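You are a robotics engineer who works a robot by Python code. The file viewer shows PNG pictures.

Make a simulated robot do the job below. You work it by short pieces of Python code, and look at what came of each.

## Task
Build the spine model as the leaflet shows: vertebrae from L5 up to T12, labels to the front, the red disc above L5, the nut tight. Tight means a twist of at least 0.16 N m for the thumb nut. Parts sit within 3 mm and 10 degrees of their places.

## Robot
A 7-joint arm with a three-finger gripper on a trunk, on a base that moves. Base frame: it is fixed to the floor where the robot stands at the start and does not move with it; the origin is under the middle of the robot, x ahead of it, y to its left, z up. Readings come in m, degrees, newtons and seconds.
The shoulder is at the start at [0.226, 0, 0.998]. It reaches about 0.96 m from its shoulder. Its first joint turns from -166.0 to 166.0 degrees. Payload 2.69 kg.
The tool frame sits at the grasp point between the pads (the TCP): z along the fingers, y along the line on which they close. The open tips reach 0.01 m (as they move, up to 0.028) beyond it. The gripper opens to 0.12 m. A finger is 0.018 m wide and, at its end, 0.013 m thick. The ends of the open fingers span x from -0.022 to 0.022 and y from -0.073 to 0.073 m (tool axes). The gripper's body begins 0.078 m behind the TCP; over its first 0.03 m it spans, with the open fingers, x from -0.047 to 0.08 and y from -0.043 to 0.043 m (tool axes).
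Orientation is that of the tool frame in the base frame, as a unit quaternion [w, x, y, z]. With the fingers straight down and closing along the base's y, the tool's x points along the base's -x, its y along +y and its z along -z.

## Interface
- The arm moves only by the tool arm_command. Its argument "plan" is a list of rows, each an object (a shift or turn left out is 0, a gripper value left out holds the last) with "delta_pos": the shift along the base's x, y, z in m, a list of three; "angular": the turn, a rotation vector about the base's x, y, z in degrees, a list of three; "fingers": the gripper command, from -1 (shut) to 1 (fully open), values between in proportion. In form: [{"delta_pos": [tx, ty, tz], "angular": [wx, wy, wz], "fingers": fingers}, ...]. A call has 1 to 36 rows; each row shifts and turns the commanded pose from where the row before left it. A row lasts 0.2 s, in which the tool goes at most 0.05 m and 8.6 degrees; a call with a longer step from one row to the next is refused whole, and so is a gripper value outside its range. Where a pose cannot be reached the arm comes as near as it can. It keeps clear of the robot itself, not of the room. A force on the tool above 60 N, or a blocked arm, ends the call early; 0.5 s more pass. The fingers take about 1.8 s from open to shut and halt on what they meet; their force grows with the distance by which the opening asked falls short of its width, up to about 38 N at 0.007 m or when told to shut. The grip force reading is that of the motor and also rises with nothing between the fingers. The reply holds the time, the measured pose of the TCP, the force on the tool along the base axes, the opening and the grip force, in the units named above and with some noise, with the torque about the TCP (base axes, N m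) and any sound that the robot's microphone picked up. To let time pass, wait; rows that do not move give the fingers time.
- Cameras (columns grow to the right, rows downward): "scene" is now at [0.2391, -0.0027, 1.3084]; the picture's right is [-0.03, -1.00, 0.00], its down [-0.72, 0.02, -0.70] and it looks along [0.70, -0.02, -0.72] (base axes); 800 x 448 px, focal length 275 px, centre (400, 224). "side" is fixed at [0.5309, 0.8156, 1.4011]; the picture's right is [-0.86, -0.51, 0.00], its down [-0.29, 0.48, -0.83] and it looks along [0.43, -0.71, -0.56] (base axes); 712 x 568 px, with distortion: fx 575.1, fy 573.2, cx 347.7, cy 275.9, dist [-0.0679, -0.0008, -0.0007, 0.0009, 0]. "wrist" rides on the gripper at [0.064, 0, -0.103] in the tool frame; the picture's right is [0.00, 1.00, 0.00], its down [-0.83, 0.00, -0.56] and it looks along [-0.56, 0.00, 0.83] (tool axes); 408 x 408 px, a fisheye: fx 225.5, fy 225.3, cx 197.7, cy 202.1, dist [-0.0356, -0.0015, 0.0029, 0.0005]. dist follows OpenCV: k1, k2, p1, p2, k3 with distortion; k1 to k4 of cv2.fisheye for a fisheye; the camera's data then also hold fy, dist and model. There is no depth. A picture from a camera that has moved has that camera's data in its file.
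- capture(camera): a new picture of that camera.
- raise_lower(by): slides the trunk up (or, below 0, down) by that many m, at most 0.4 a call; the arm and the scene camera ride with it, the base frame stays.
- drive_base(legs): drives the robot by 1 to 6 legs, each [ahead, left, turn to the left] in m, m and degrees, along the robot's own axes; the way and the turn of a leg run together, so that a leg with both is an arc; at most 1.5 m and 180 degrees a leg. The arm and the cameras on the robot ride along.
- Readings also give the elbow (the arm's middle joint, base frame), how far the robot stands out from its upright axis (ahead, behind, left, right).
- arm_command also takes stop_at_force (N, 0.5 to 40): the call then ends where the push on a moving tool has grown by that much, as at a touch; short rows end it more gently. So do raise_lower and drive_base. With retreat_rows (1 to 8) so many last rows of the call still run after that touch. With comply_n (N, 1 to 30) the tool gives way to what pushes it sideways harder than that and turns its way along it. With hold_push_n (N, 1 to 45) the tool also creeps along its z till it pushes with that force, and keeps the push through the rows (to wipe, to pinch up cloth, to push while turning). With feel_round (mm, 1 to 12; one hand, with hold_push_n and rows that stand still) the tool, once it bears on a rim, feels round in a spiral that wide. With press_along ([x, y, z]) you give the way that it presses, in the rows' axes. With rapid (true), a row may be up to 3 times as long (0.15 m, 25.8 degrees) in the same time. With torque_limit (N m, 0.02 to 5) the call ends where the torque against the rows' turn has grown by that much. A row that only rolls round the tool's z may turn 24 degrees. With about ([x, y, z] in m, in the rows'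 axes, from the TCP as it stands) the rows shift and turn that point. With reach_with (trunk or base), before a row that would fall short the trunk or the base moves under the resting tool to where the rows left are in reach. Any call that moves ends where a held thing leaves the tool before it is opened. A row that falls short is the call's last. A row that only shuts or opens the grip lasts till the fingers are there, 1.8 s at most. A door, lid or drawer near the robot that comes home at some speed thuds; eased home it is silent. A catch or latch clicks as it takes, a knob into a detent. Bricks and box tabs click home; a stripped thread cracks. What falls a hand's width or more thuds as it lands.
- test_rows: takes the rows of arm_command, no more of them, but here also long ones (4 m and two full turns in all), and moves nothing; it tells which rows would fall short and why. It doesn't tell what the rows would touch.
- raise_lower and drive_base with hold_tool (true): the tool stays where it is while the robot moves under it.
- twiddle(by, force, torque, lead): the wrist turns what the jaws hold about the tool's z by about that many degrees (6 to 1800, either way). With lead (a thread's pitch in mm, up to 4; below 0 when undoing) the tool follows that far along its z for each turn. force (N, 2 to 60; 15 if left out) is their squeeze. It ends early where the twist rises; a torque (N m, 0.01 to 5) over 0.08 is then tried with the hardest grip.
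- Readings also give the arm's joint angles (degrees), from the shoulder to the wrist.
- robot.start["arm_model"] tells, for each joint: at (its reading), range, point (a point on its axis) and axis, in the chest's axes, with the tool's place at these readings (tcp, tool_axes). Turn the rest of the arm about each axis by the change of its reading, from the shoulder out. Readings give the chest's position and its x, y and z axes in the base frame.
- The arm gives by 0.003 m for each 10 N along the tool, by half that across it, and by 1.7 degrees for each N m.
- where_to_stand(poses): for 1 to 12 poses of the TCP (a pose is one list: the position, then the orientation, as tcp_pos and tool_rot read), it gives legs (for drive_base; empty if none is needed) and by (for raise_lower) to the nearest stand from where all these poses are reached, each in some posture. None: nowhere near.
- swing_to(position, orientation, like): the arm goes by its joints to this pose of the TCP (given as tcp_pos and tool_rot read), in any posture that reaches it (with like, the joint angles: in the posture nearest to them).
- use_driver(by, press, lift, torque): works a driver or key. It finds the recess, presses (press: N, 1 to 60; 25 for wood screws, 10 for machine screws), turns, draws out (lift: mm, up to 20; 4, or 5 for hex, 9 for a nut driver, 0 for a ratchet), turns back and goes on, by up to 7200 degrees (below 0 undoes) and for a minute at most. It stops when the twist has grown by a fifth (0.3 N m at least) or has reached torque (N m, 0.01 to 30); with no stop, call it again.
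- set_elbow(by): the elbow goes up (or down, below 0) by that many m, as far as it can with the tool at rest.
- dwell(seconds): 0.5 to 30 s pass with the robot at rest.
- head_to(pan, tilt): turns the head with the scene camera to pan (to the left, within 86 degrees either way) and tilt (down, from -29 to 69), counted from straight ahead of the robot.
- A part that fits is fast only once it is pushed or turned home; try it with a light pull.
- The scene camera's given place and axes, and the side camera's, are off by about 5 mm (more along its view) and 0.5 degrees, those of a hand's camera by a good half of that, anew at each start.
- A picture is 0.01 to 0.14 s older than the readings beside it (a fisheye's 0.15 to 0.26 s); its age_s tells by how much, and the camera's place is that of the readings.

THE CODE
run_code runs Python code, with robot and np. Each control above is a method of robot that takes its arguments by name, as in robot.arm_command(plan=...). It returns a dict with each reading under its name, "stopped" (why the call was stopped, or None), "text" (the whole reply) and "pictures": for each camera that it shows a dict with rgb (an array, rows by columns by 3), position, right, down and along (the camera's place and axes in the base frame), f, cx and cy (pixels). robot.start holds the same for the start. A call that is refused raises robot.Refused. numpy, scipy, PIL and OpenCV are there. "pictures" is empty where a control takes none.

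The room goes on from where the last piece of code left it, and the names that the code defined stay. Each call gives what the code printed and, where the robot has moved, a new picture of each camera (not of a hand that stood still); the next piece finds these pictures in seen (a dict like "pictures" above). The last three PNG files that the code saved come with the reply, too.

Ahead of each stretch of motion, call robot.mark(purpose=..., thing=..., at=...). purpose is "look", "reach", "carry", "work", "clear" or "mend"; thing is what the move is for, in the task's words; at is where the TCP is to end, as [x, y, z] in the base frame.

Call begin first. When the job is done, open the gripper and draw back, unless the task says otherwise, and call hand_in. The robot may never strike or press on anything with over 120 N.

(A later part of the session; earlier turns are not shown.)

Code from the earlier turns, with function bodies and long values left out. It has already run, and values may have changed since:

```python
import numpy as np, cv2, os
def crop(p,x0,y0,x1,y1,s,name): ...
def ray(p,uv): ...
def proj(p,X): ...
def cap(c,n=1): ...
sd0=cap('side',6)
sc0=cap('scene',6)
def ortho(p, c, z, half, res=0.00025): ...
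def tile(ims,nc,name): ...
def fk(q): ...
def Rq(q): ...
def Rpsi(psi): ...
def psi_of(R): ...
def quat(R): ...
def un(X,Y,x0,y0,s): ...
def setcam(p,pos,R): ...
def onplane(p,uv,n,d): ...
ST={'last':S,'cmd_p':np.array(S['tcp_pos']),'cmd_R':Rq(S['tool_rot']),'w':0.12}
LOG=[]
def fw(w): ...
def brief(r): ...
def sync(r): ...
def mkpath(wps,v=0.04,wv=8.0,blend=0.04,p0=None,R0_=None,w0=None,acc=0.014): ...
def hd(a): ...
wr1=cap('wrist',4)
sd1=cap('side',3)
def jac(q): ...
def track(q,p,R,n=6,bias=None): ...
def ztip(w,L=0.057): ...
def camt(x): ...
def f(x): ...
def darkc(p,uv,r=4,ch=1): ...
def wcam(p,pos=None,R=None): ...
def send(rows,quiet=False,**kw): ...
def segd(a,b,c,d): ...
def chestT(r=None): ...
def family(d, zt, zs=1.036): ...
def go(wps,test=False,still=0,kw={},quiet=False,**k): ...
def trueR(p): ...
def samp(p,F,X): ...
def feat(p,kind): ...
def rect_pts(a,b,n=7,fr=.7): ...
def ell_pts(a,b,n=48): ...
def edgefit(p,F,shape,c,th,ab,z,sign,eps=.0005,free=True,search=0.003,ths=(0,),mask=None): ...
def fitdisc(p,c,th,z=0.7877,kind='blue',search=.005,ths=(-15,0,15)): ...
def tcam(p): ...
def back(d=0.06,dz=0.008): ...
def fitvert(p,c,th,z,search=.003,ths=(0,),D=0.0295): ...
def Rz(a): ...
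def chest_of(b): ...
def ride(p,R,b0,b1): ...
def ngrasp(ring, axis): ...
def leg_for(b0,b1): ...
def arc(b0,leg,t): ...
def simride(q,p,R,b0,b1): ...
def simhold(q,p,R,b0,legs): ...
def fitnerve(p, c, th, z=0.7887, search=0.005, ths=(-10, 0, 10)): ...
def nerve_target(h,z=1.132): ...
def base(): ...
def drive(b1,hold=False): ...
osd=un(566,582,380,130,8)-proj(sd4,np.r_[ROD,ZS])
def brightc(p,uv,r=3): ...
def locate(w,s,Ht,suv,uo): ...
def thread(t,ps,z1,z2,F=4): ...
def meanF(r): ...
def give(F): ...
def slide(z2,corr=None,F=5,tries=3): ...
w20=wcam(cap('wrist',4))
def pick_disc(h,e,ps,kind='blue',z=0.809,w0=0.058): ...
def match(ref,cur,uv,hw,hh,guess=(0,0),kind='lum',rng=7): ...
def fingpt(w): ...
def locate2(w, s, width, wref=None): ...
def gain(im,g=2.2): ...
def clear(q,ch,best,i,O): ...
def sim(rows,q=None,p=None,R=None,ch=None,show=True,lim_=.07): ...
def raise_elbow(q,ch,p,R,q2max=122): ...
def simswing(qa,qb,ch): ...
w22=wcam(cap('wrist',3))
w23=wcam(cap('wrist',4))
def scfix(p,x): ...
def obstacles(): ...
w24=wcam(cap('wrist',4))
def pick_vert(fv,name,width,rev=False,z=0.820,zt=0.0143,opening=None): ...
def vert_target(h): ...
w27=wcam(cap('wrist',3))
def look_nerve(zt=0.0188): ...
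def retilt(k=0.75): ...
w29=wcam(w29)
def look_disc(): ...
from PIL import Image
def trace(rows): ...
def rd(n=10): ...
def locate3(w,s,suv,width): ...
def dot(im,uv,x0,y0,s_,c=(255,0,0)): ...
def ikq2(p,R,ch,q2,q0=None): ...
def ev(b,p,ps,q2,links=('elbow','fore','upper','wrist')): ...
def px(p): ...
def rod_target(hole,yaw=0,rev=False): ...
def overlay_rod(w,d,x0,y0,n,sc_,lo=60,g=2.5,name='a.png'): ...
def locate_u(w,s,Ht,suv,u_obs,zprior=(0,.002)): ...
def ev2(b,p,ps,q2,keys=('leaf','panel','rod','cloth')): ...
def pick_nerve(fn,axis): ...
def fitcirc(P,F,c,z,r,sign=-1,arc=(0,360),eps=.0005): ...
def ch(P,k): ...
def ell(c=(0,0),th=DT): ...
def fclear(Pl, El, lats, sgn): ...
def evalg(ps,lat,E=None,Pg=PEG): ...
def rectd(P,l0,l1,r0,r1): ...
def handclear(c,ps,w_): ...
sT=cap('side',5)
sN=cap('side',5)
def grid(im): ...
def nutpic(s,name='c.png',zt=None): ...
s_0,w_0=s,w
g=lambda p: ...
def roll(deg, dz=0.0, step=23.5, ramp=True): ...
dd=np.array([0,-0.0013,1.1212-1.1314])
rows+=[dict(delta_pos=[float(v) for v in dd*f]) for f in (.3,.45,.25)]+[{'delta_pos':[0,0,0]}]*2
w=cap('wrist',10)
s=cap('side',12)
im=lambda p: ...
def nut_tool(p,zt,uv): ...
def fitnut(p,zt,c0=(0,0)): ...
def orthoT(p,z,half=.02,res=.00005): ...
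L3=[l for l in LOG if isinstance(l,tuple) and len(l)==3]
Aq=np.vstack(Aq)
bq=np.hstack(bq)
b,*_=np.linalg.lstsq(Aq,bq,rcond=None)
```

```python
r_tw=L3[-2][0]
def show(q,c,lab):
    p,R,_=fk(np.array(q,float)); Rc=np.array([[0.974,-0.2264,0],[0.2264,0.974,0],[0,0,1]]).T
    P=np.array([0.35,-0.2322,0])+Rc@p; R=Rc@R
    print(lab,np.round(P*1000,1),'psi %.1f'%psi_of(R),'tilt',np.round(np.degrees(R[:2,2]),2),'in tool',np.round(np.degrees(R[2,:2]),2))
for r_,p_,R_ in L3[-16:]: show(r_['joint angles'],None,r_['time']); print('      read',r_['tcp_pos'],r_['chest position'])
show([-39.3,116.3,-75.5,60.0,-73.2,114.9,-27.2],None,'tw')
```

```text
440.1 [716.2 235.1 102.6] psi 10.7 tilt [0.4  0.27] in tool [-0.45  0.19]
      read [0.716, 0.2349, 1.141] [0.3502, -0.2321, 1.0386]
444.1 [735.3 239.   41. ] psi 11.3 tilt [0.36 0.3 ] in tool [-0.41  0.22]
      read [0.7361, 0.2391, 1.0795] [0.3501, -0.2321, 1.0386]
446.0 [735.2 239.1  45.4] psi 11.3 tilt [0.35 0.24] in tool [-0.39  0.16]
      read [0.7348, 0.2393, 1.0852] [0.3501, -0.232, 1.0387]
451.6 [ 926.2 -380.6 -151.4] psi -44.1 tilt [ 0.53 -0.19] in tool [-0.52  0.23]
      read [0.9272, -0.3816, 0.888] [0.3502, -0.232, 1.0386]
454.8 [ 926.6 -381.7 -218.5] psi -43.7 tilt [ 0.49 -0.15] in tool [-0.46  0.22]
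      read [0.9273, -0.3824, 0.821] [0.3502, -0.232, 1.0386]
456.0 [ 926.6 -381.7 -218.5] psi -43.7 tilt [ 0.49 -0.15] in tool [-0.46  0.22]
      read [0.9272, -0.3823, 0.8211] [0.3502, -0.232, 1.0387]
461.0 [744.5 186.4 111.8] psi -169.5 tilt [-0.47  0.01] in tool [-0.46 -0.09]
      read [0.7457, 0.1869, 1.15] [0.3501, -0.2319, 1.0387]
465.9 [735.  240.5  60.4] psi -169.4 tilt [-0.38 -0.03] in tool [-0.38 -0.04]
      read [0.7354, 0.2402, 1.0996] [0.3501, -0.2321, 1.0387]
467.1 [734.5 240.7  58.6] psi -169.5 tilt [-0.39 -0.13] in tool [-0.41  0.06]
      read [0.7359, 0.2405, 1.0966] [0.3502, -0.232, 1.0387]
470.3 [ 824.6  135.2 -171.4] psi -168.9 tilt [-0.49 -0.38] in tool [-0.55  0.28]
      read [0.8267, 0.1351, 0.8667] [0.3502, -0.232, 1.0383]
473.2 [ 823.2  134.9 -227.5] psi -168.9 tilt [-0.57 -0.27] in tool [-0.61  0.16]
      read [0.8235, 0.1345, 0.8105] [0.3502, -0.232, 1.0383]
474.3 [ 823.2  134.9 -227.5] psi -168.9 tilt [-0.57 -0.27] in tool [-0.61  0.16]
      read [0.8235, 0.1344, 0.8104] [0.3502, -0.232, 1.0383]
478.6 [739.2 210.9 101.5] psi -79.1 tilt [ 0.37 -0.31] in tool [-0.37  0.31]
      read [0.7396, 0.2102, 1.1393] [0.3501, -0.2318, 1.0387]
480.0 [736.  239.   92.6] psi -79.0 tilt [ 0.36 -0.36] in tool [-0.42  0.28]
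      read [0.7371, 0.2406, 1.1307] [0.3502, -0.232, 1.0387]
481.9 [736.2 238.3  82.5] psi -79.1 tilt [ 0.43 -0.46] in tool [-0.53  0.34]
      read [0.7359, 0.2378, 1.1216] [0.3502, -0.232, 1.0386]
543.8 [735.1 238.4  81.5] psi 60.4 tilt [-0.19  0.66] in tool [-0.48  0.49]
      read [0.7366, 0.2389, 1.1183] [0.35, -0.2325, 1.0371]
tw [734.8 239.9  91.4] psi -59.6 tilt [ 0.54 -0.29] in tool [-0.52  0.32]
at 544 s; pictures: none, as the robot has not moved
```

```python
robot.mark(purpose='work',thing='thumb nut',at=[0.7363,0.2385,1.114])
Z={'delta_pos':[0,0,0]}
r=send([dict(delta_pos=[.0006,.0016,0],angular=[-.53,0,0],fingers=fw(.033)),dict(fingers=fw(.0245)),Z,Z,Z])
ST['cmd_R']=Rpsi(psi_of(ST['cmd_R']))
w=cap('wrist',8); print(fitnut(w,.0193,(-.001,0))); show(r['joint angles'],None,'now')
Image.fromarray(grid(gain(orthoT(w,.0193),1.5))).save('a.png')
```

```text
t 545.1 tcp [0.7371, 0.2397, 1.1187] psi 60.16 tilt [ 0.16 -0.04] F [3.6, -0.9, 0.1] M [-0.02, 0.04, -0.03] w 0.0283 gf 18.7 stopped None
   q [-38.7, 114.5, -74.0, 61.6, -74.6, 114.8, -146.2] elbow [0.7259, -0.0838, 1.1962] base [0.2284, -0.2052, -13.2] chestz 1.037
    ['mean force: [2.35, -1.42, -0.26]', "joints allow a turn about the tool's z of: [320.0, -20.0]"]
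   cmd [0.7369 0.2401 1.1212] 60.75 read-cmd [ 0.2 -0.4 -2.5]
(array([ 0.29,  0.6 , 14.8 ]), np.float64(30.5))
now [736.  240.   81.9] psi 60.2 tilt [ 0.26 -0.08] in tool [-0.06 -0.26]
at 545 s; pictures: scene, wrist, side, a.png
```

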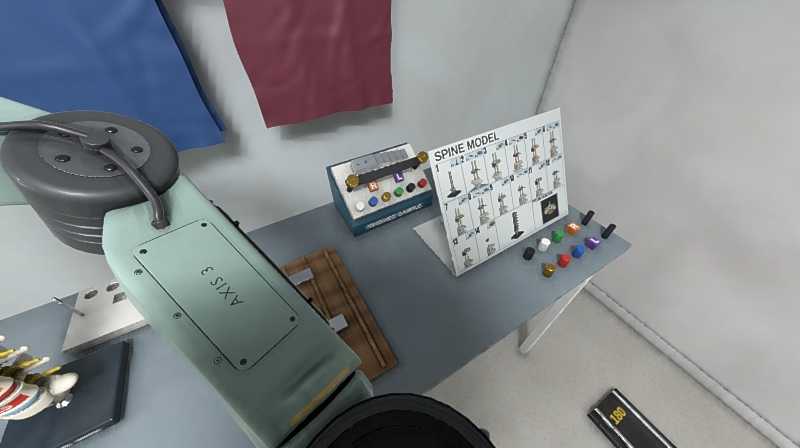

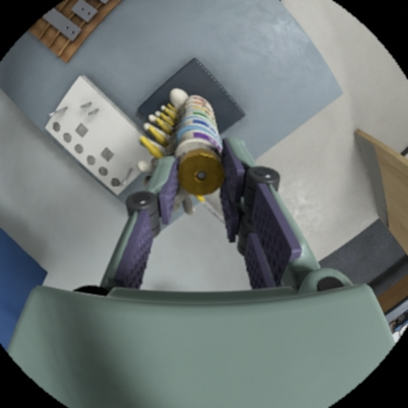

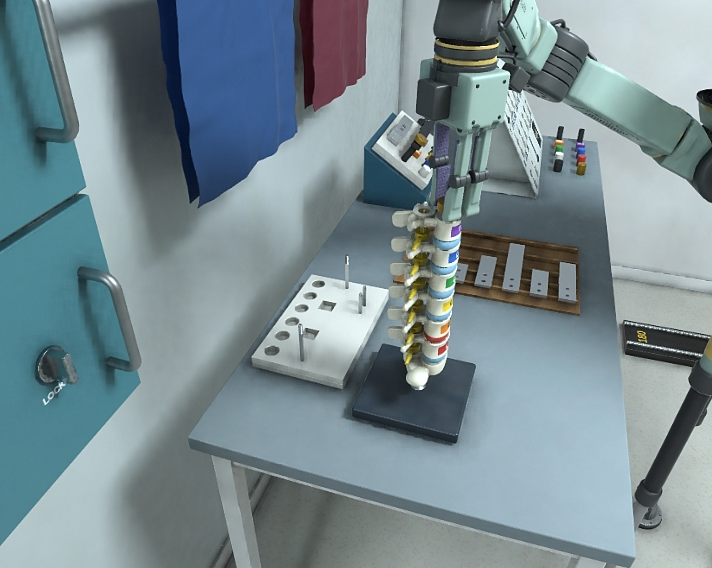

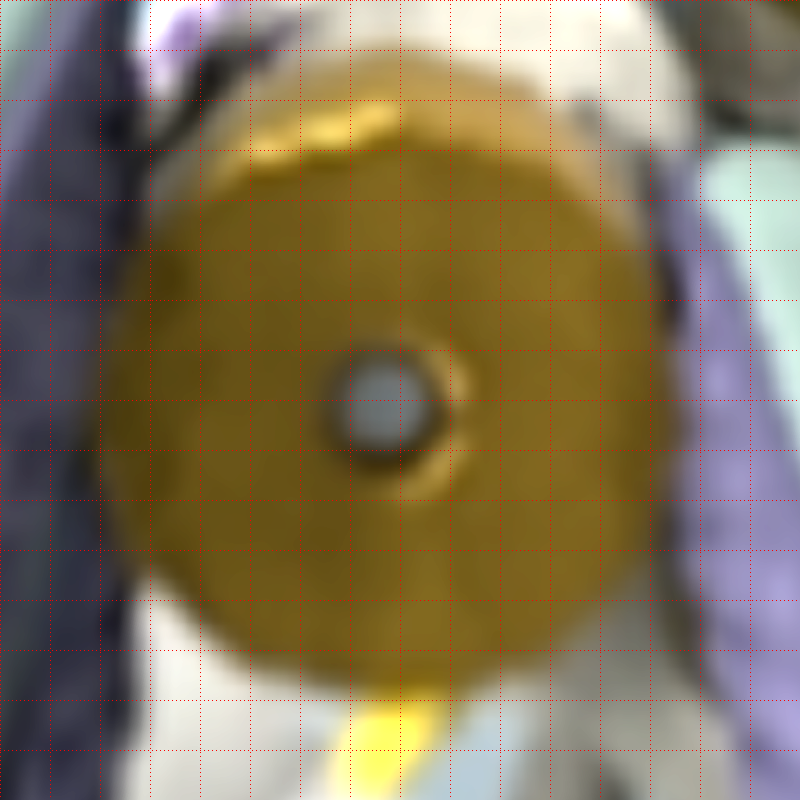

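```python
w_1=w
try:
    r=send(roll(300,dz=-.00083)+[Z,Z],torque_limit=0.15)
except robot.Refused as e:
    print('refused',e)
    r=send(roll(300)+[Z,Z],torque_limit=0.15)
w=cap('wrist',8); s=cap('side',10); show(r['joint angles'],None,'now')
tile([grid(gain(orthoT(w_1,.0193),1.5)),grid(gain(orthoT(w,.0193),1.5))],2,'a.png'); nutpic(s,zt=1.1005)
M=np.stack([g(s_0),g(s),g(s)],-1); crop(M,340,170,500,450,3,'b.png')
```

```text
t 548.4 tcp [0.7368, 0.2402, 1.1173] psi 120.25 tilt [0.07 0.36] F [1.1, 3.6, 1.3] M [0.01, 0.0, 0.02] w 0.0283 gf 18.1 stopped None
   q [-36.7, 124.2, -89.9, 62.2, -59.0, 105.1, 149.8] elbow [0.7039, -0.1001, 1.245] base [0.2284, -0.2051, -13.2] chestz 1.0379
    ['mean force: [1.92, 2.78, 0.58]', "joints allow a turn about the tool's z of: [20.0, -320.0]"]
   cmd [0.7369 0.2401 1.1204] 120.75 read-cmd [-0.1  0.1 -3.1]
now [735.6 240.   79.4] psi 120.3 tilt [-0.02  0.18] in tool [-0.16 -0.07]
at 548 s; pictures: scene, wrist, side, a.png, c.png, b.png
```

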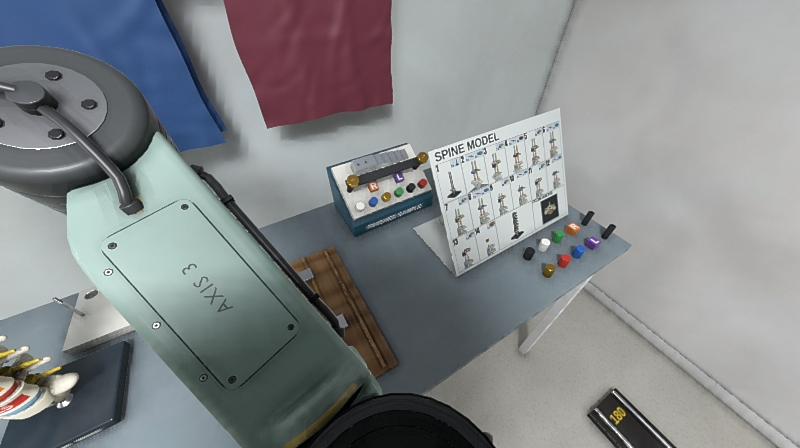

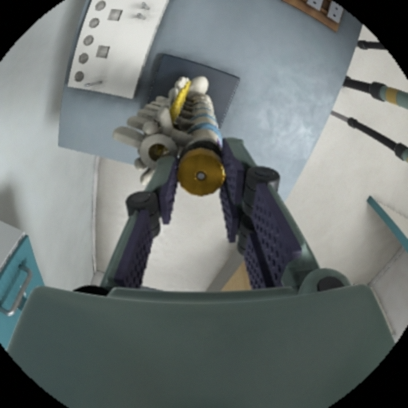

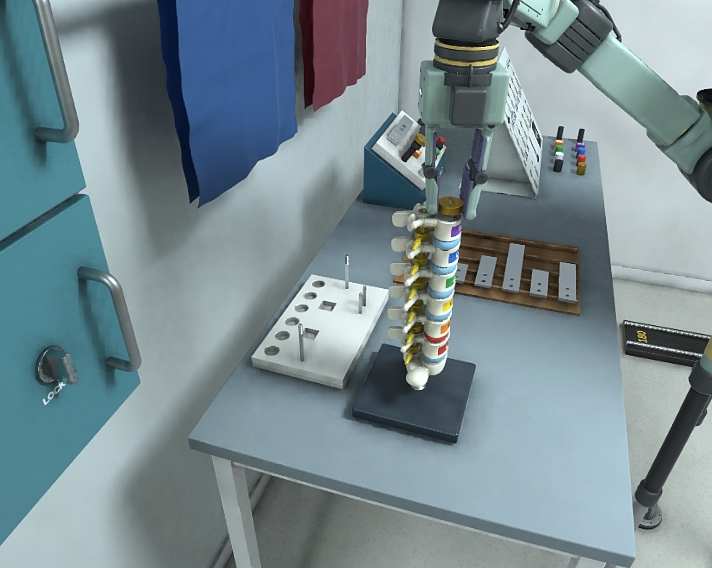

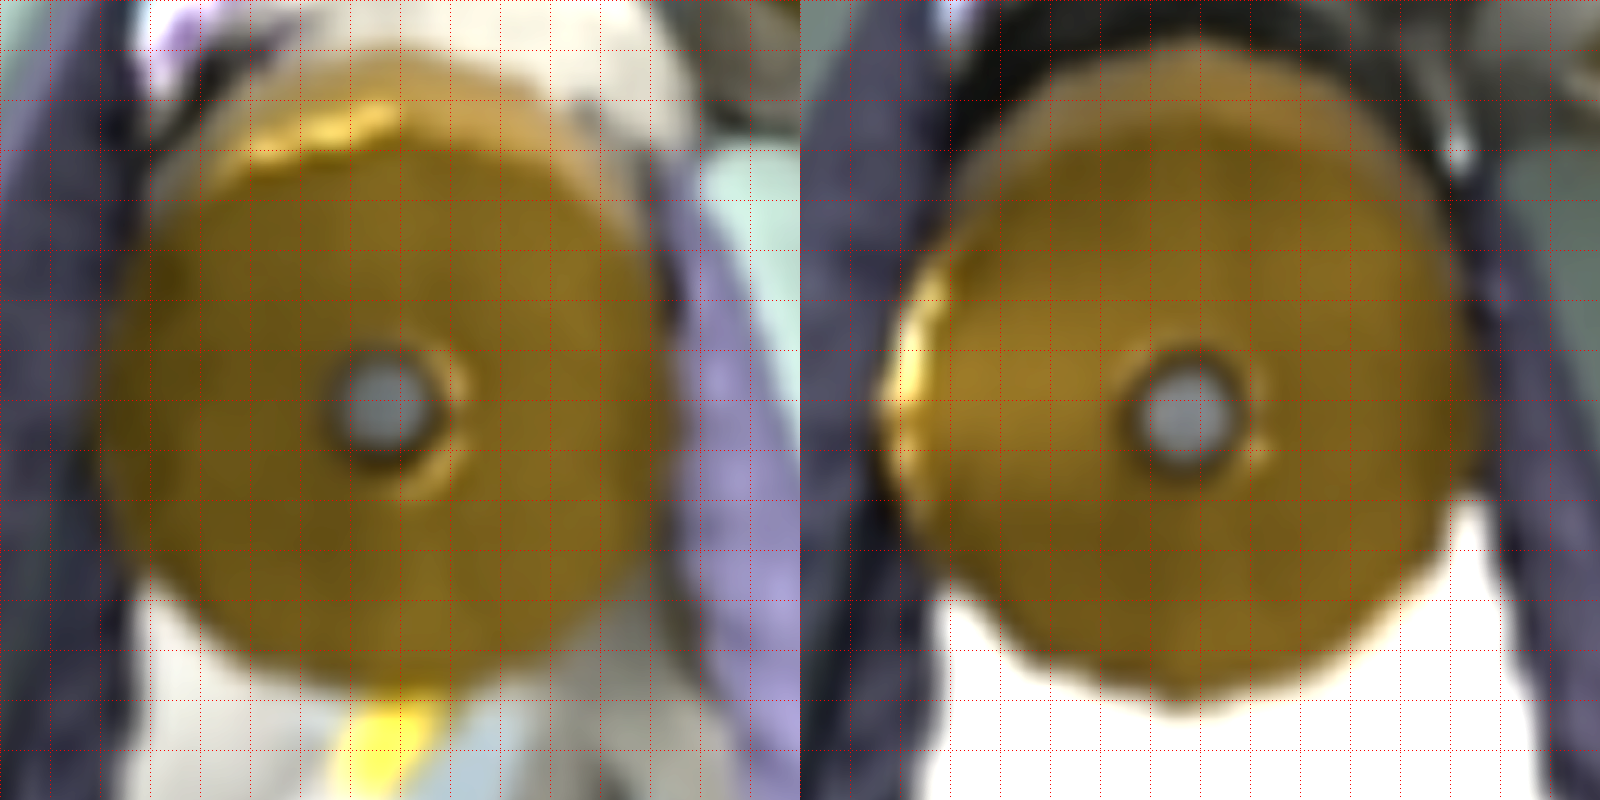

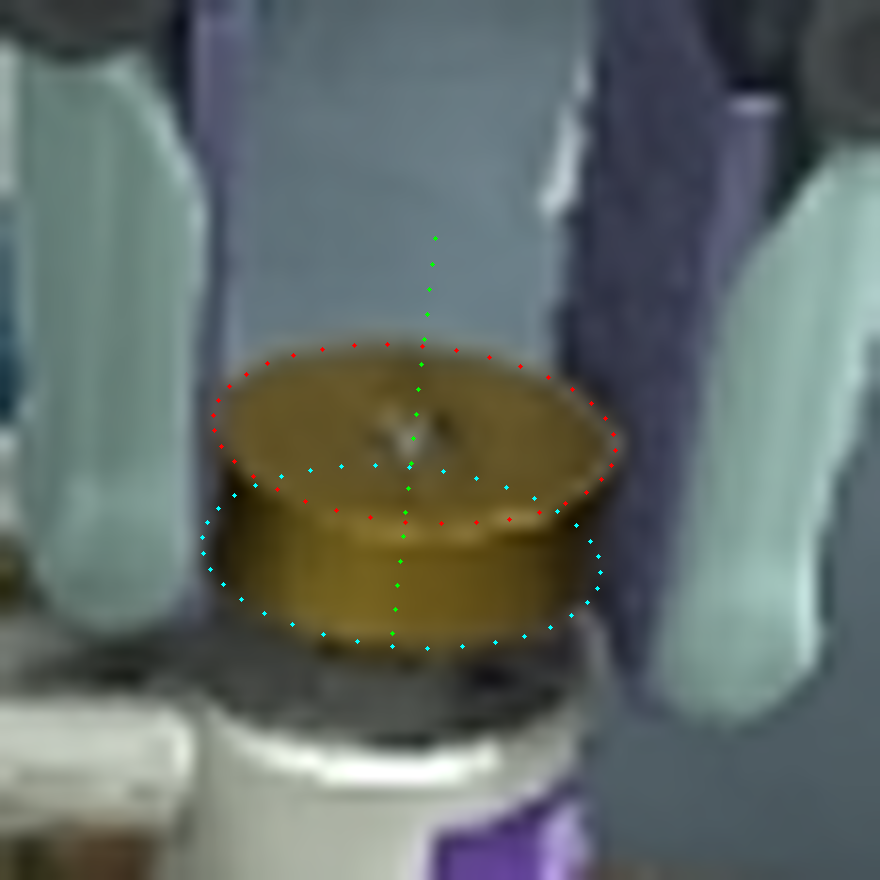

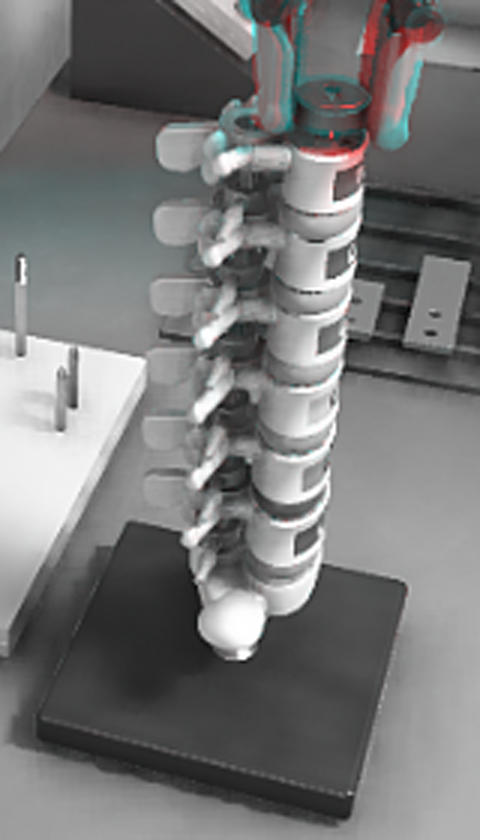

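```python
def stroke(backd,fwd,lim=0.15,pitch=1.0,step=23.5,corr=None):
    rows=[dict(fingers=fw(.036))]+roll(-backd)
    if corr is not None: rows[3]['delta_pos']=[float(v) for v in corr]
    ra=send(rows+[dict(fingers=fw(.0245))],quiet=True)
    if ra['stopped']: brief(ra); return ra
    rb=send(roll(fwd,dz=-pitch*1e-3*fwd/360,step=step),quiet=True,torque_limit=lim)
    for q in (ra,rb): print(q['time'],q['tcp_pos'],'F',q['wrist_force'],'M',q['moment'],'w',q['width'],q['gripper_force'],q['joint angles'],q['stopped'])
    return rb
robot.mark(purpose='work',thing='thumb nut',at=[0.7369,0.2401,1.117])
for i,(b_,f_) in enumerate([(285,285),(300,300),(300,300),(300,300)]):
    r=stroke(b_,f_,corr=[0,.0002,.0004] if i==0 else None)
    if r['stopped'] or np.linalg.norm(r['wrist_force'])>7 or r['width']<.025: break
w=cap('wrist',8); s=cap('side',10); show(r['joint angles'],None,'now'); print(ST['cmd_p'])
tile([grid(gain(orthoT(w_1,.0193),1.5)),grid(gain(orthoT(w,.0193),1.5))],2,'a.png'); nutpic(s,zt=1.1003-.0033)
M=np.stack([g(s_0),g(s),g(s)],-1); crop(M,340,170,500,450,3,'b.png')
```

```text
553.1 [0.737, 0.24, 1.1181] F [2.9, -1.7, 0.3] M [-0.02, -0.04, 0.03] w 0.0283 17.8 [-38.6, 113.6, -72.7, 62.1, -75.6, 115.1, -130.7] None
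556.4 [0.7358, 0.2398, 1.1173] F [1.4, 0.2, 3.0] M [-0.01, -0.01, 0.03] w 0.0283 17.9 [-36.9, 122.1, -86.5, 62.0, -62.3, 107.0, 151.0] None
560.8 [0.7368, 0.2401, 1.1174] F [2.6, -1.2, -0.2] M [0.02, -0.02, -0.03] w 0.0283 18.9 [-38.8, 113.0, -72.1, 62.0, -76.4, 115.8, -145.8] None
563.1 [0.7372, 0.2408, 1.1159] F [-1.0, -1.0, 1.2] M [0.0, 0.0, -0.17] w 0.0283 17.2 [-36.8, 122.0, -86.7, 62.4, -62.2, 106.7, 22.6] stopped in row 10: the torque grew by the amount asked; the commanded pose is now the measured one
now [735.7 240.6  76.8] psi -111.4 tilt [0.03 0.09] in tool [ 0.09 -0.  ]
[0.7369 0.2403 1.1191]
at 563 s; pictures: scene, wrist, side, a.png, c.png, b.png
```

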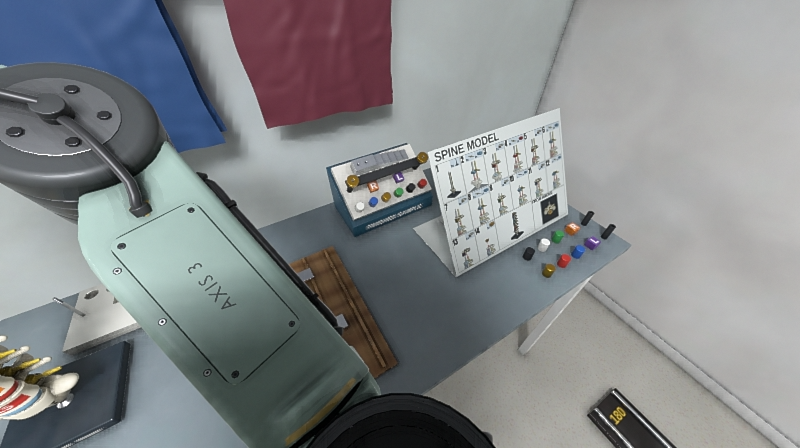

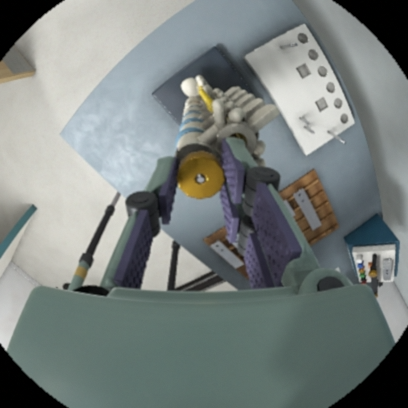

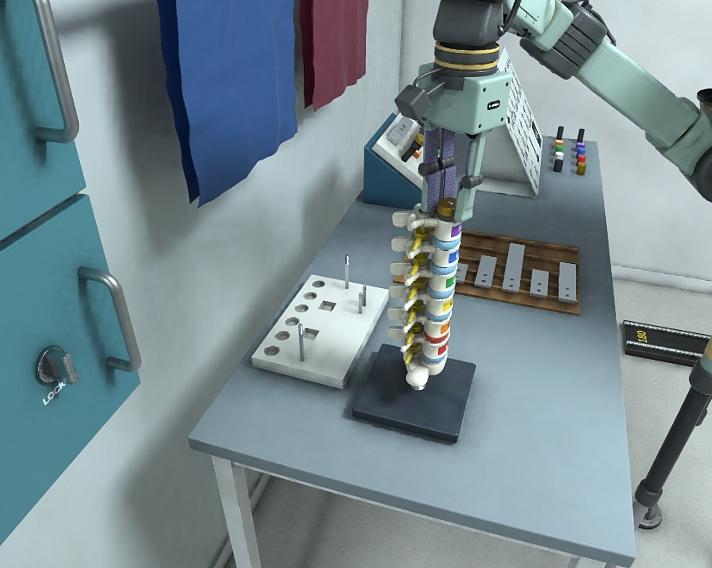

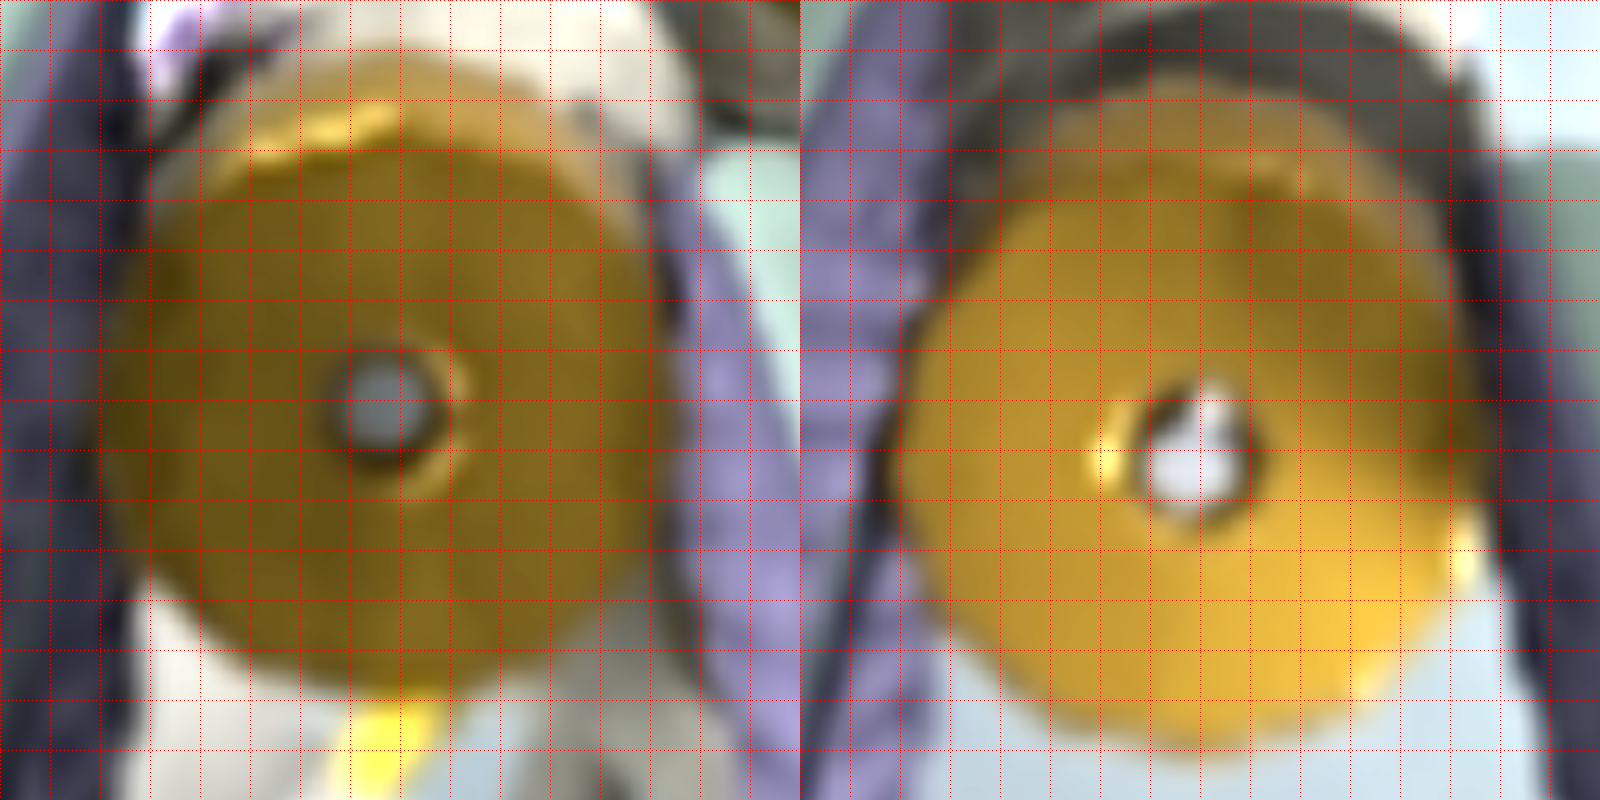

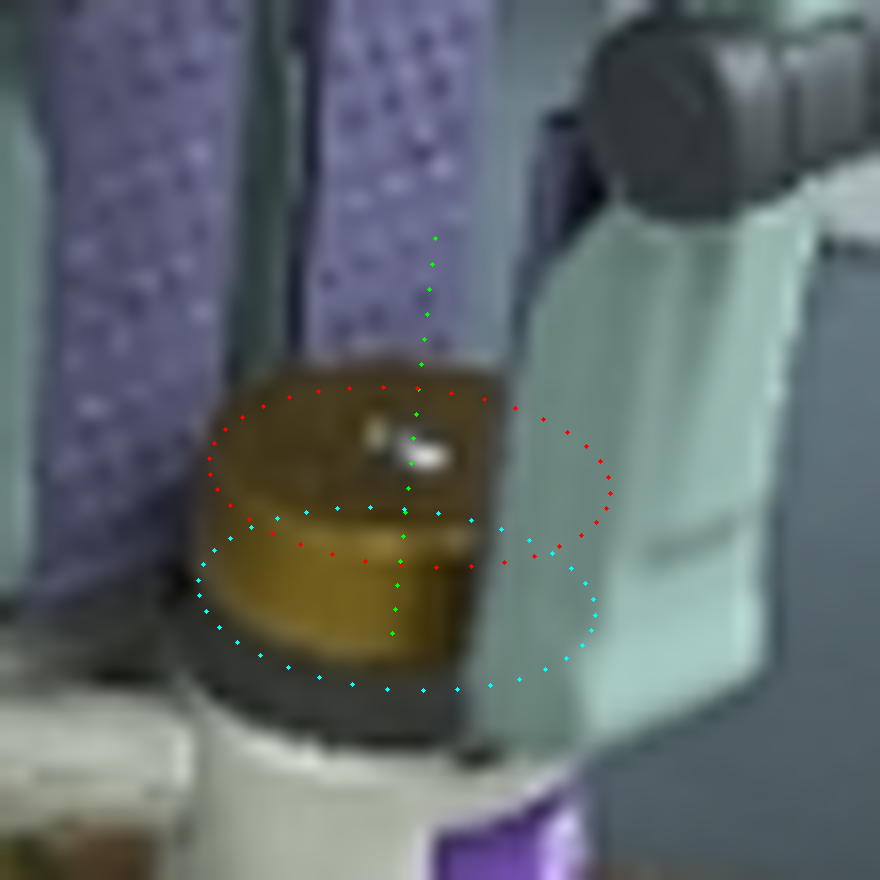

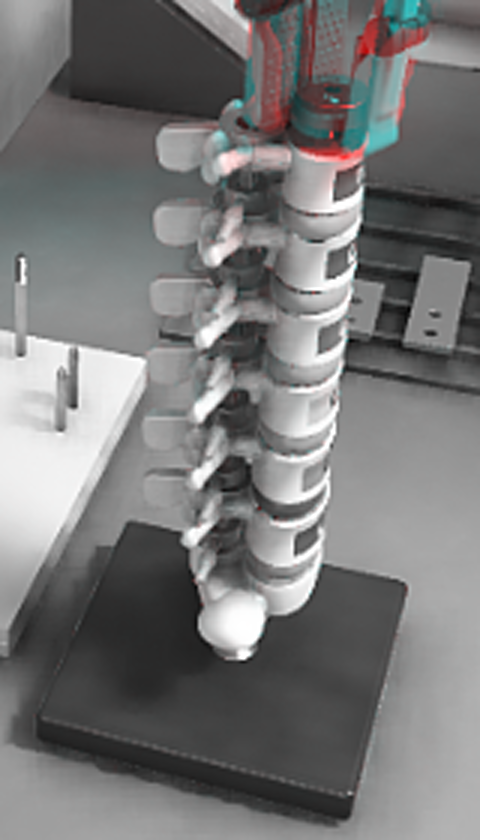

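```python
print(r['text'])
s=cap('side',16); w=cap('wrist',8)
crop(gain(s['rgb'],1.6),405,185,485,240,14,'a.png')
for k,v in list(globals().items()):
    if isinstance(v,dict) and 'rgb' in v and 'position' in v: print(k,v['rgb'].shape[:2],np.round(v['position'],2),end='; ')
uv=proj(sN,[0.8257,0.1334,0.785])+osd; print(uv)
u,v_=int(uv[0]),int(uv[1])
crop(gain(sT['rgb'],1.3),u-20,v_-20,u+20,v_+20,22,'b.png')
crop(gain(sT['rgb'],1.0),405,185,485,240,14,'c.png')
```

```text
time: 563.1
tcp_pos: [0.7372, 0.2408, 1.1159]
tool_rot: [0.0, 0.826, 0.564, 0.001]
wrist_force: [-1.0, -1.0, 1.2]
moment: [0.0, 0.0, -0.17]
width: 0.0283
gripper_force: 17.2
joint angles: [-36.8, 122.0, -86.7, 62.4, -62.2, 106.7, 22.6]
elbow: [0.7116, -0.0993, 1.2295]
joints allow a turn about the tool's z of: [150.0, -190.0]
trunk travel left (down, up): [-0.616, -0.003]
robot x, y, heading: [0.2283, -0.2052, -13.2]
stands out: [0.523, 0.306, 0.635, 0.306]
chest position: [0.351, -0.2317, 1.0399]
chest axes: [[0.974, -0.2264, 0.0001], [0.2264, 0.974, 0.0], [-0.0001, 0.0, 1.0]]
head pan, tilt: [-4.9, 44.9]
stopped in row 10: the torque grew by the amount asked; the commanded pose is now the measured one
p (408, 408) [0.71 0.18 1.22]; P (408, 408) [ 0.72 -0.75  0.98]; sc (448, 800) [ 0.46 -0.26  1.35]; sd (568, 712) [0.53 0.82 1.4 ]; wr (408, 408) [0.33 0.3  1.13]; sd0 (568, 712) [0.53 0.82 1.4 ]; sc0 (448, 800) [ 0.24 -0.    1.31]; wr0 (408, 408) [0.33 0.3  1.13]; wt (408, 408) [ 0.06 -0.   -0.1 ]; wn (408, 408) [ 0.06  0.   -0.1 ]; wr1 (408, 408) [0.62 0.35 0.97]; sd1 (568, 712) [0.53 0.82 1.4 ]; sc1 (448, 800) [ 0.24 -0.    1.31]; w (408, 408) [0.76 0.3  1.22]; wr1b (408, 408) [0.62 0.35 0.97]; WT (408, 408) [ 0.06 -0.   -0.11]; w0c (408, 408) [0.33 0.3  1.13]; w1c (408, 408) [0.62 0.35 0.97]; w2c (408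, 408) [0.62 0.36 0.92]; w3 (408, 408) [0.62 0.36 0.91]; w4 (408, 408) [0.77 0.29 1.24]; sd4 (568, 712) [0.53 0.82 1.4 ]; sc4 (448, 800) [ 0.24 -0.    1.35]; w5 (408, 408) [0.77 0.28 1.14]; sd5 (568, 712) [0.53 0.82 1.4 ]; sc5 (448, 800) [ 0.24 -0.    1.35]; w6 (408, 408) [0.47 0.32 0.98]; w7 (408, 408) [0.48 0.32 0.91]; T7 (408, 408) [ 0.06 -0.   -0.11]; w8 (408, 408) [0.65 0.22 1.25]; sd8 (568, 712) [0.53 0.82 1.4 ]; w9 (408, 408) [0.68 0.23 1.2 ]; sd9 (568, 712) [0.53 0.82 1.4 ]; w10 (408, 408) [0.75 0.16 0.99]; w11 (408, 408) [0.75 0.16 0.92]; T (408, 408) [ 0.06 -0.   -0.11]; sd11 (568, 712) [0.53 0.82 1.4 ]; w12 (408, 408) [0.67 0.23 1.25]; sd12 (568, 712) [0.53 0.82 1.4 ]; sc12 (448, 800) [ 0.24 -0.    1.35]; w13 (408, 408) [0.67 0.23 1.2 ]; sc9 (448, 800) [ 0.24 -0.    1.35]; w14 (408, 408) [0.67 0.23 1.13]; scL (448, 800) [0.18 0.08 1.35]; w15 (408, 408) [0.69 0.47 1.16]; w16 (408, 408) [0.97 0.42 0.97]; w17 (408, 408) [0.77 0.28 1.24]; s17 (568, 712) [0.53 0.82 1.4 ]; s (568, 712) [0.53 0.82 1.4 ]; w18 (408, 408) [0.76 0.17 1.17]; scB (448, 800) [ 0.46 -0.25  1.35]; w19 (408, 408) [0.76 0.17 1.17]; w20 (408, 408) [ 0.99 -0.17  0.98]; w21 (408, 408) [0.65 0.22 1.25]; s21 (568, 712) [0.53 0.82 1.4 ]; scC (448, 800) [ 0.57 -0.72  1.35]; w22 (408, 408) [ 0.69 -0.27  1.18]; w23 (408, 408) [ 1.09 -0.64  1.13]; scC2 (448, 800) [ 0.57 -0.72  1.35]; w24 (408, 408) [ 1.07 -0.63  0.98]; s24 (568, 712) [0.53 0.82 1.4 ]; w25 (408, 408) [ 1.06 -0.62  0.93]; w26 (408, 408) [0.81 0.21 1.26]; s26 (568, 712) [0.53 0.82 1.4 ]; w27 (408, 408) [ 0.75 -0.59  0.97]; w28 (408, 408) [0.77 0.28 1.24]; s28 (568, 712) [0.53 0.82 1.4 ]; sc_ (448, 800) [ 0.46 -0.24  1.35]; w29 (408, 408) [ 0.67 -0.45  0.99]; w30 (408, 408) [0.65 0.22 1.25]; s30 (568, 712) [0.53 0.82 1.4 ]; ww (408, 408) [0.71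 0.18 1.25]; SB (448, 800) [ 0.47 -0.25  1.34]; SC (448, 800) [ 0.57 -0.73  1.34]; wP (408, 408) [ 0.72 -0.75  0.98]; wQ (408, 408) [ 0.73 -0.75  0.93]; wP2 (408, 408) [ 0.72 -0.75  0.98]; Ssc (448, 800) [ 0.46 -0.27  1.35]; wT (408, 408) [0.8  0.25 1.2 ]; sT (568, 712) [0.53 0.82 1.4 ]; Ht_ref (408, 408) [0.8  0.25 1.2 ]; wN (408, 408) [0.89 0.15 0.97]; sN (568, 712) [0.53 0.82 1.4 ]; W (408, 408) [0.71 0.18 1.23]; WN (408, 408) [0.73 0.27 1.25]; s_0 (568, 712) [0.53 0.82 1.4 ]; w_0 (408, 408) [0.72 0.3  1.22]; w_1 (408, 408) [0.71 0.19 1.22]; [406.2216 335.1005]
at 563 s; pictures: a.png, b.png, c.png
```

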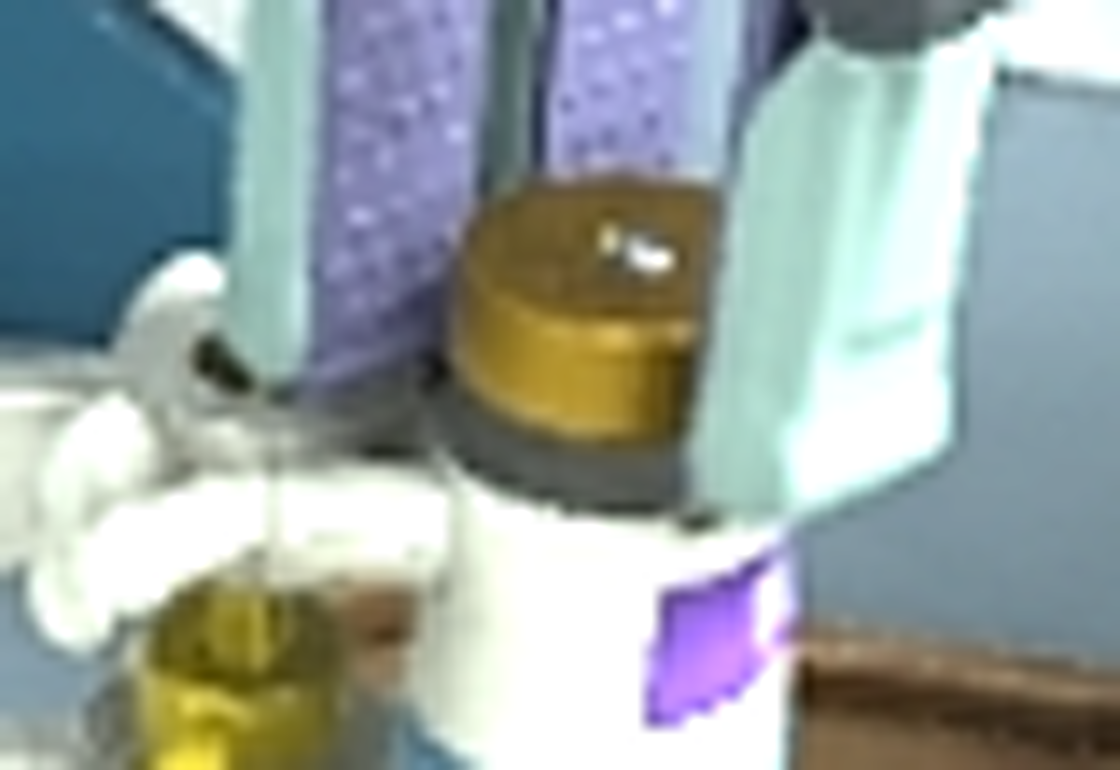

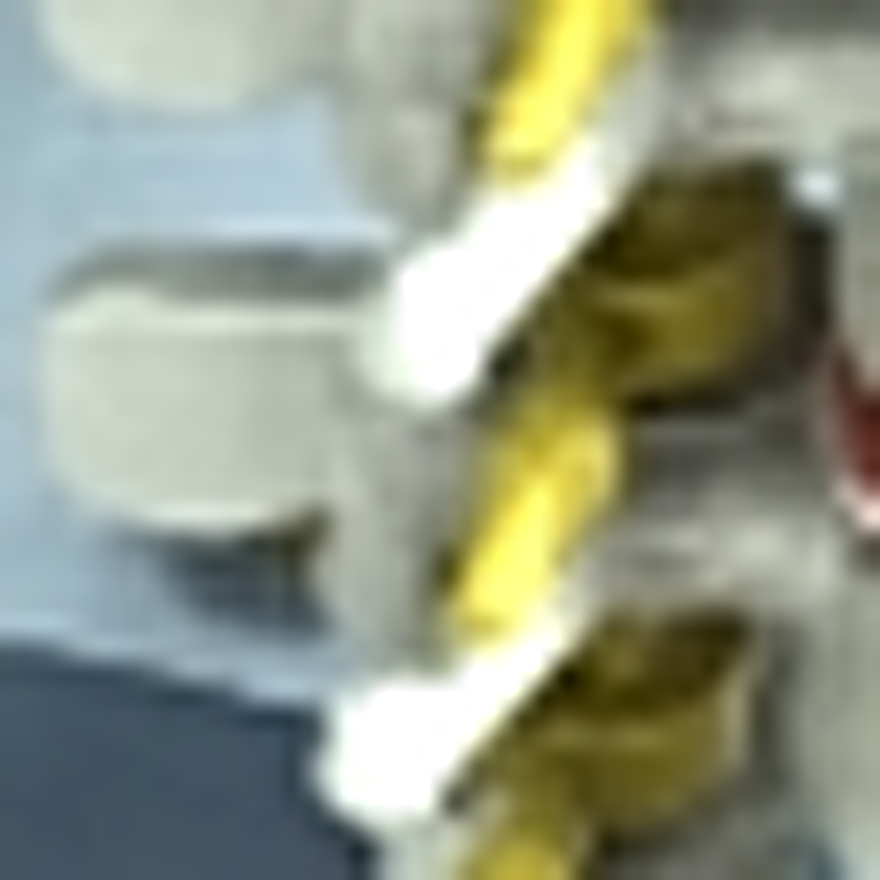

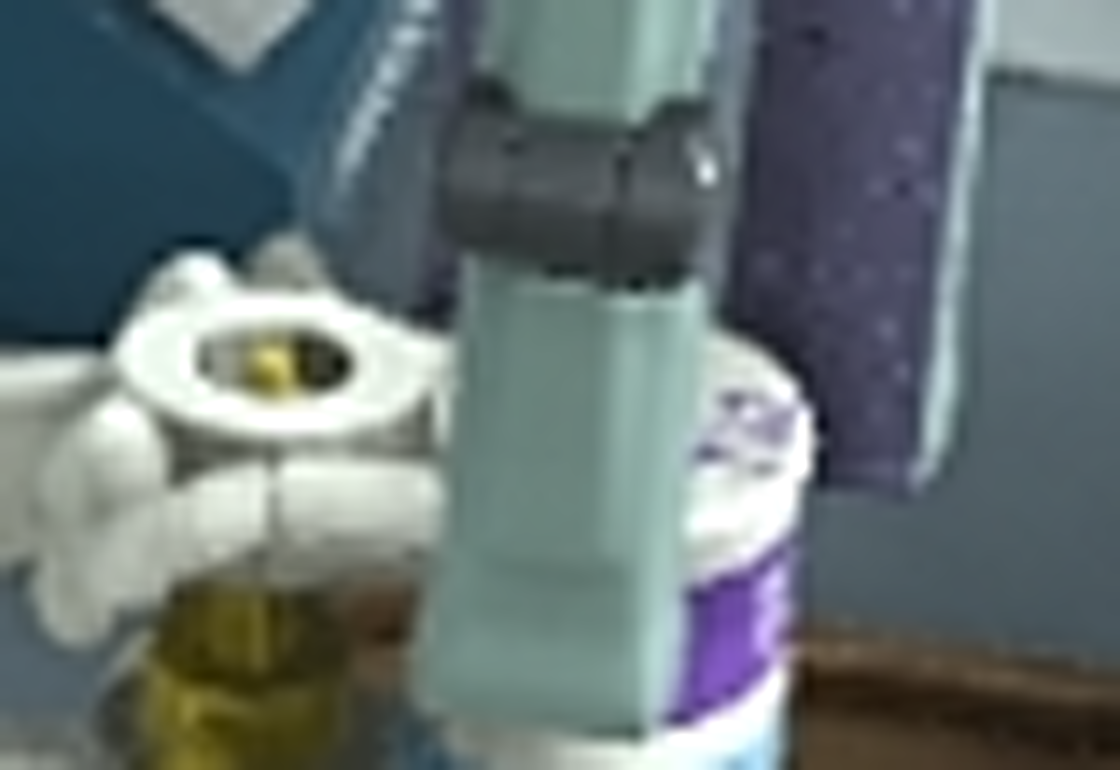

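```python
N0=np.array([0.8257,0.1334,0.785])
ims=[]
for p in (sd0,sd1):
    uv=proj(p,N0)+osd; u,v_=int(uv[0]),int(uv[1])
    ims.append(cv2.resize(gain(p['rgb'],1.3)[v_-14:v_+14,u-14:u+14],None,fx=22,fy=22,interpolation=cv2.INTER_CUBIC))
for p in (sc0,wr1):
    uv=proj(p,N0); u,v_=int(uv[0]),int(uv[1]); print(uv)
    ims.append(cv2.resize(gain(p['rgb'],1.3)[max(v_-14,0):max(v_-14,0)+28,max(u-14,0):max(u-14,0)+28],None,fx=22,fy=22,interpolation=cv2.INTER_CUBIC))
tile(ims,2,'a.png')
sc=cap('scene',12); crop(sc,425,170,575,280,9,'b.png')
ims=[cv2.resize(p['rgb'],(400,400)) if p['rgb'].shape[0]==408 else cv2.resize(p['rgb'],(400,224)) for p in (w20,w22,w23,w24,w27,w29)]
tile(ims,3,'c.png')
```

```text
[345.5072 205.4773]
[ 35.3544 238.6402]
at 563 s; pictures: a.png, b.png, c.png
```

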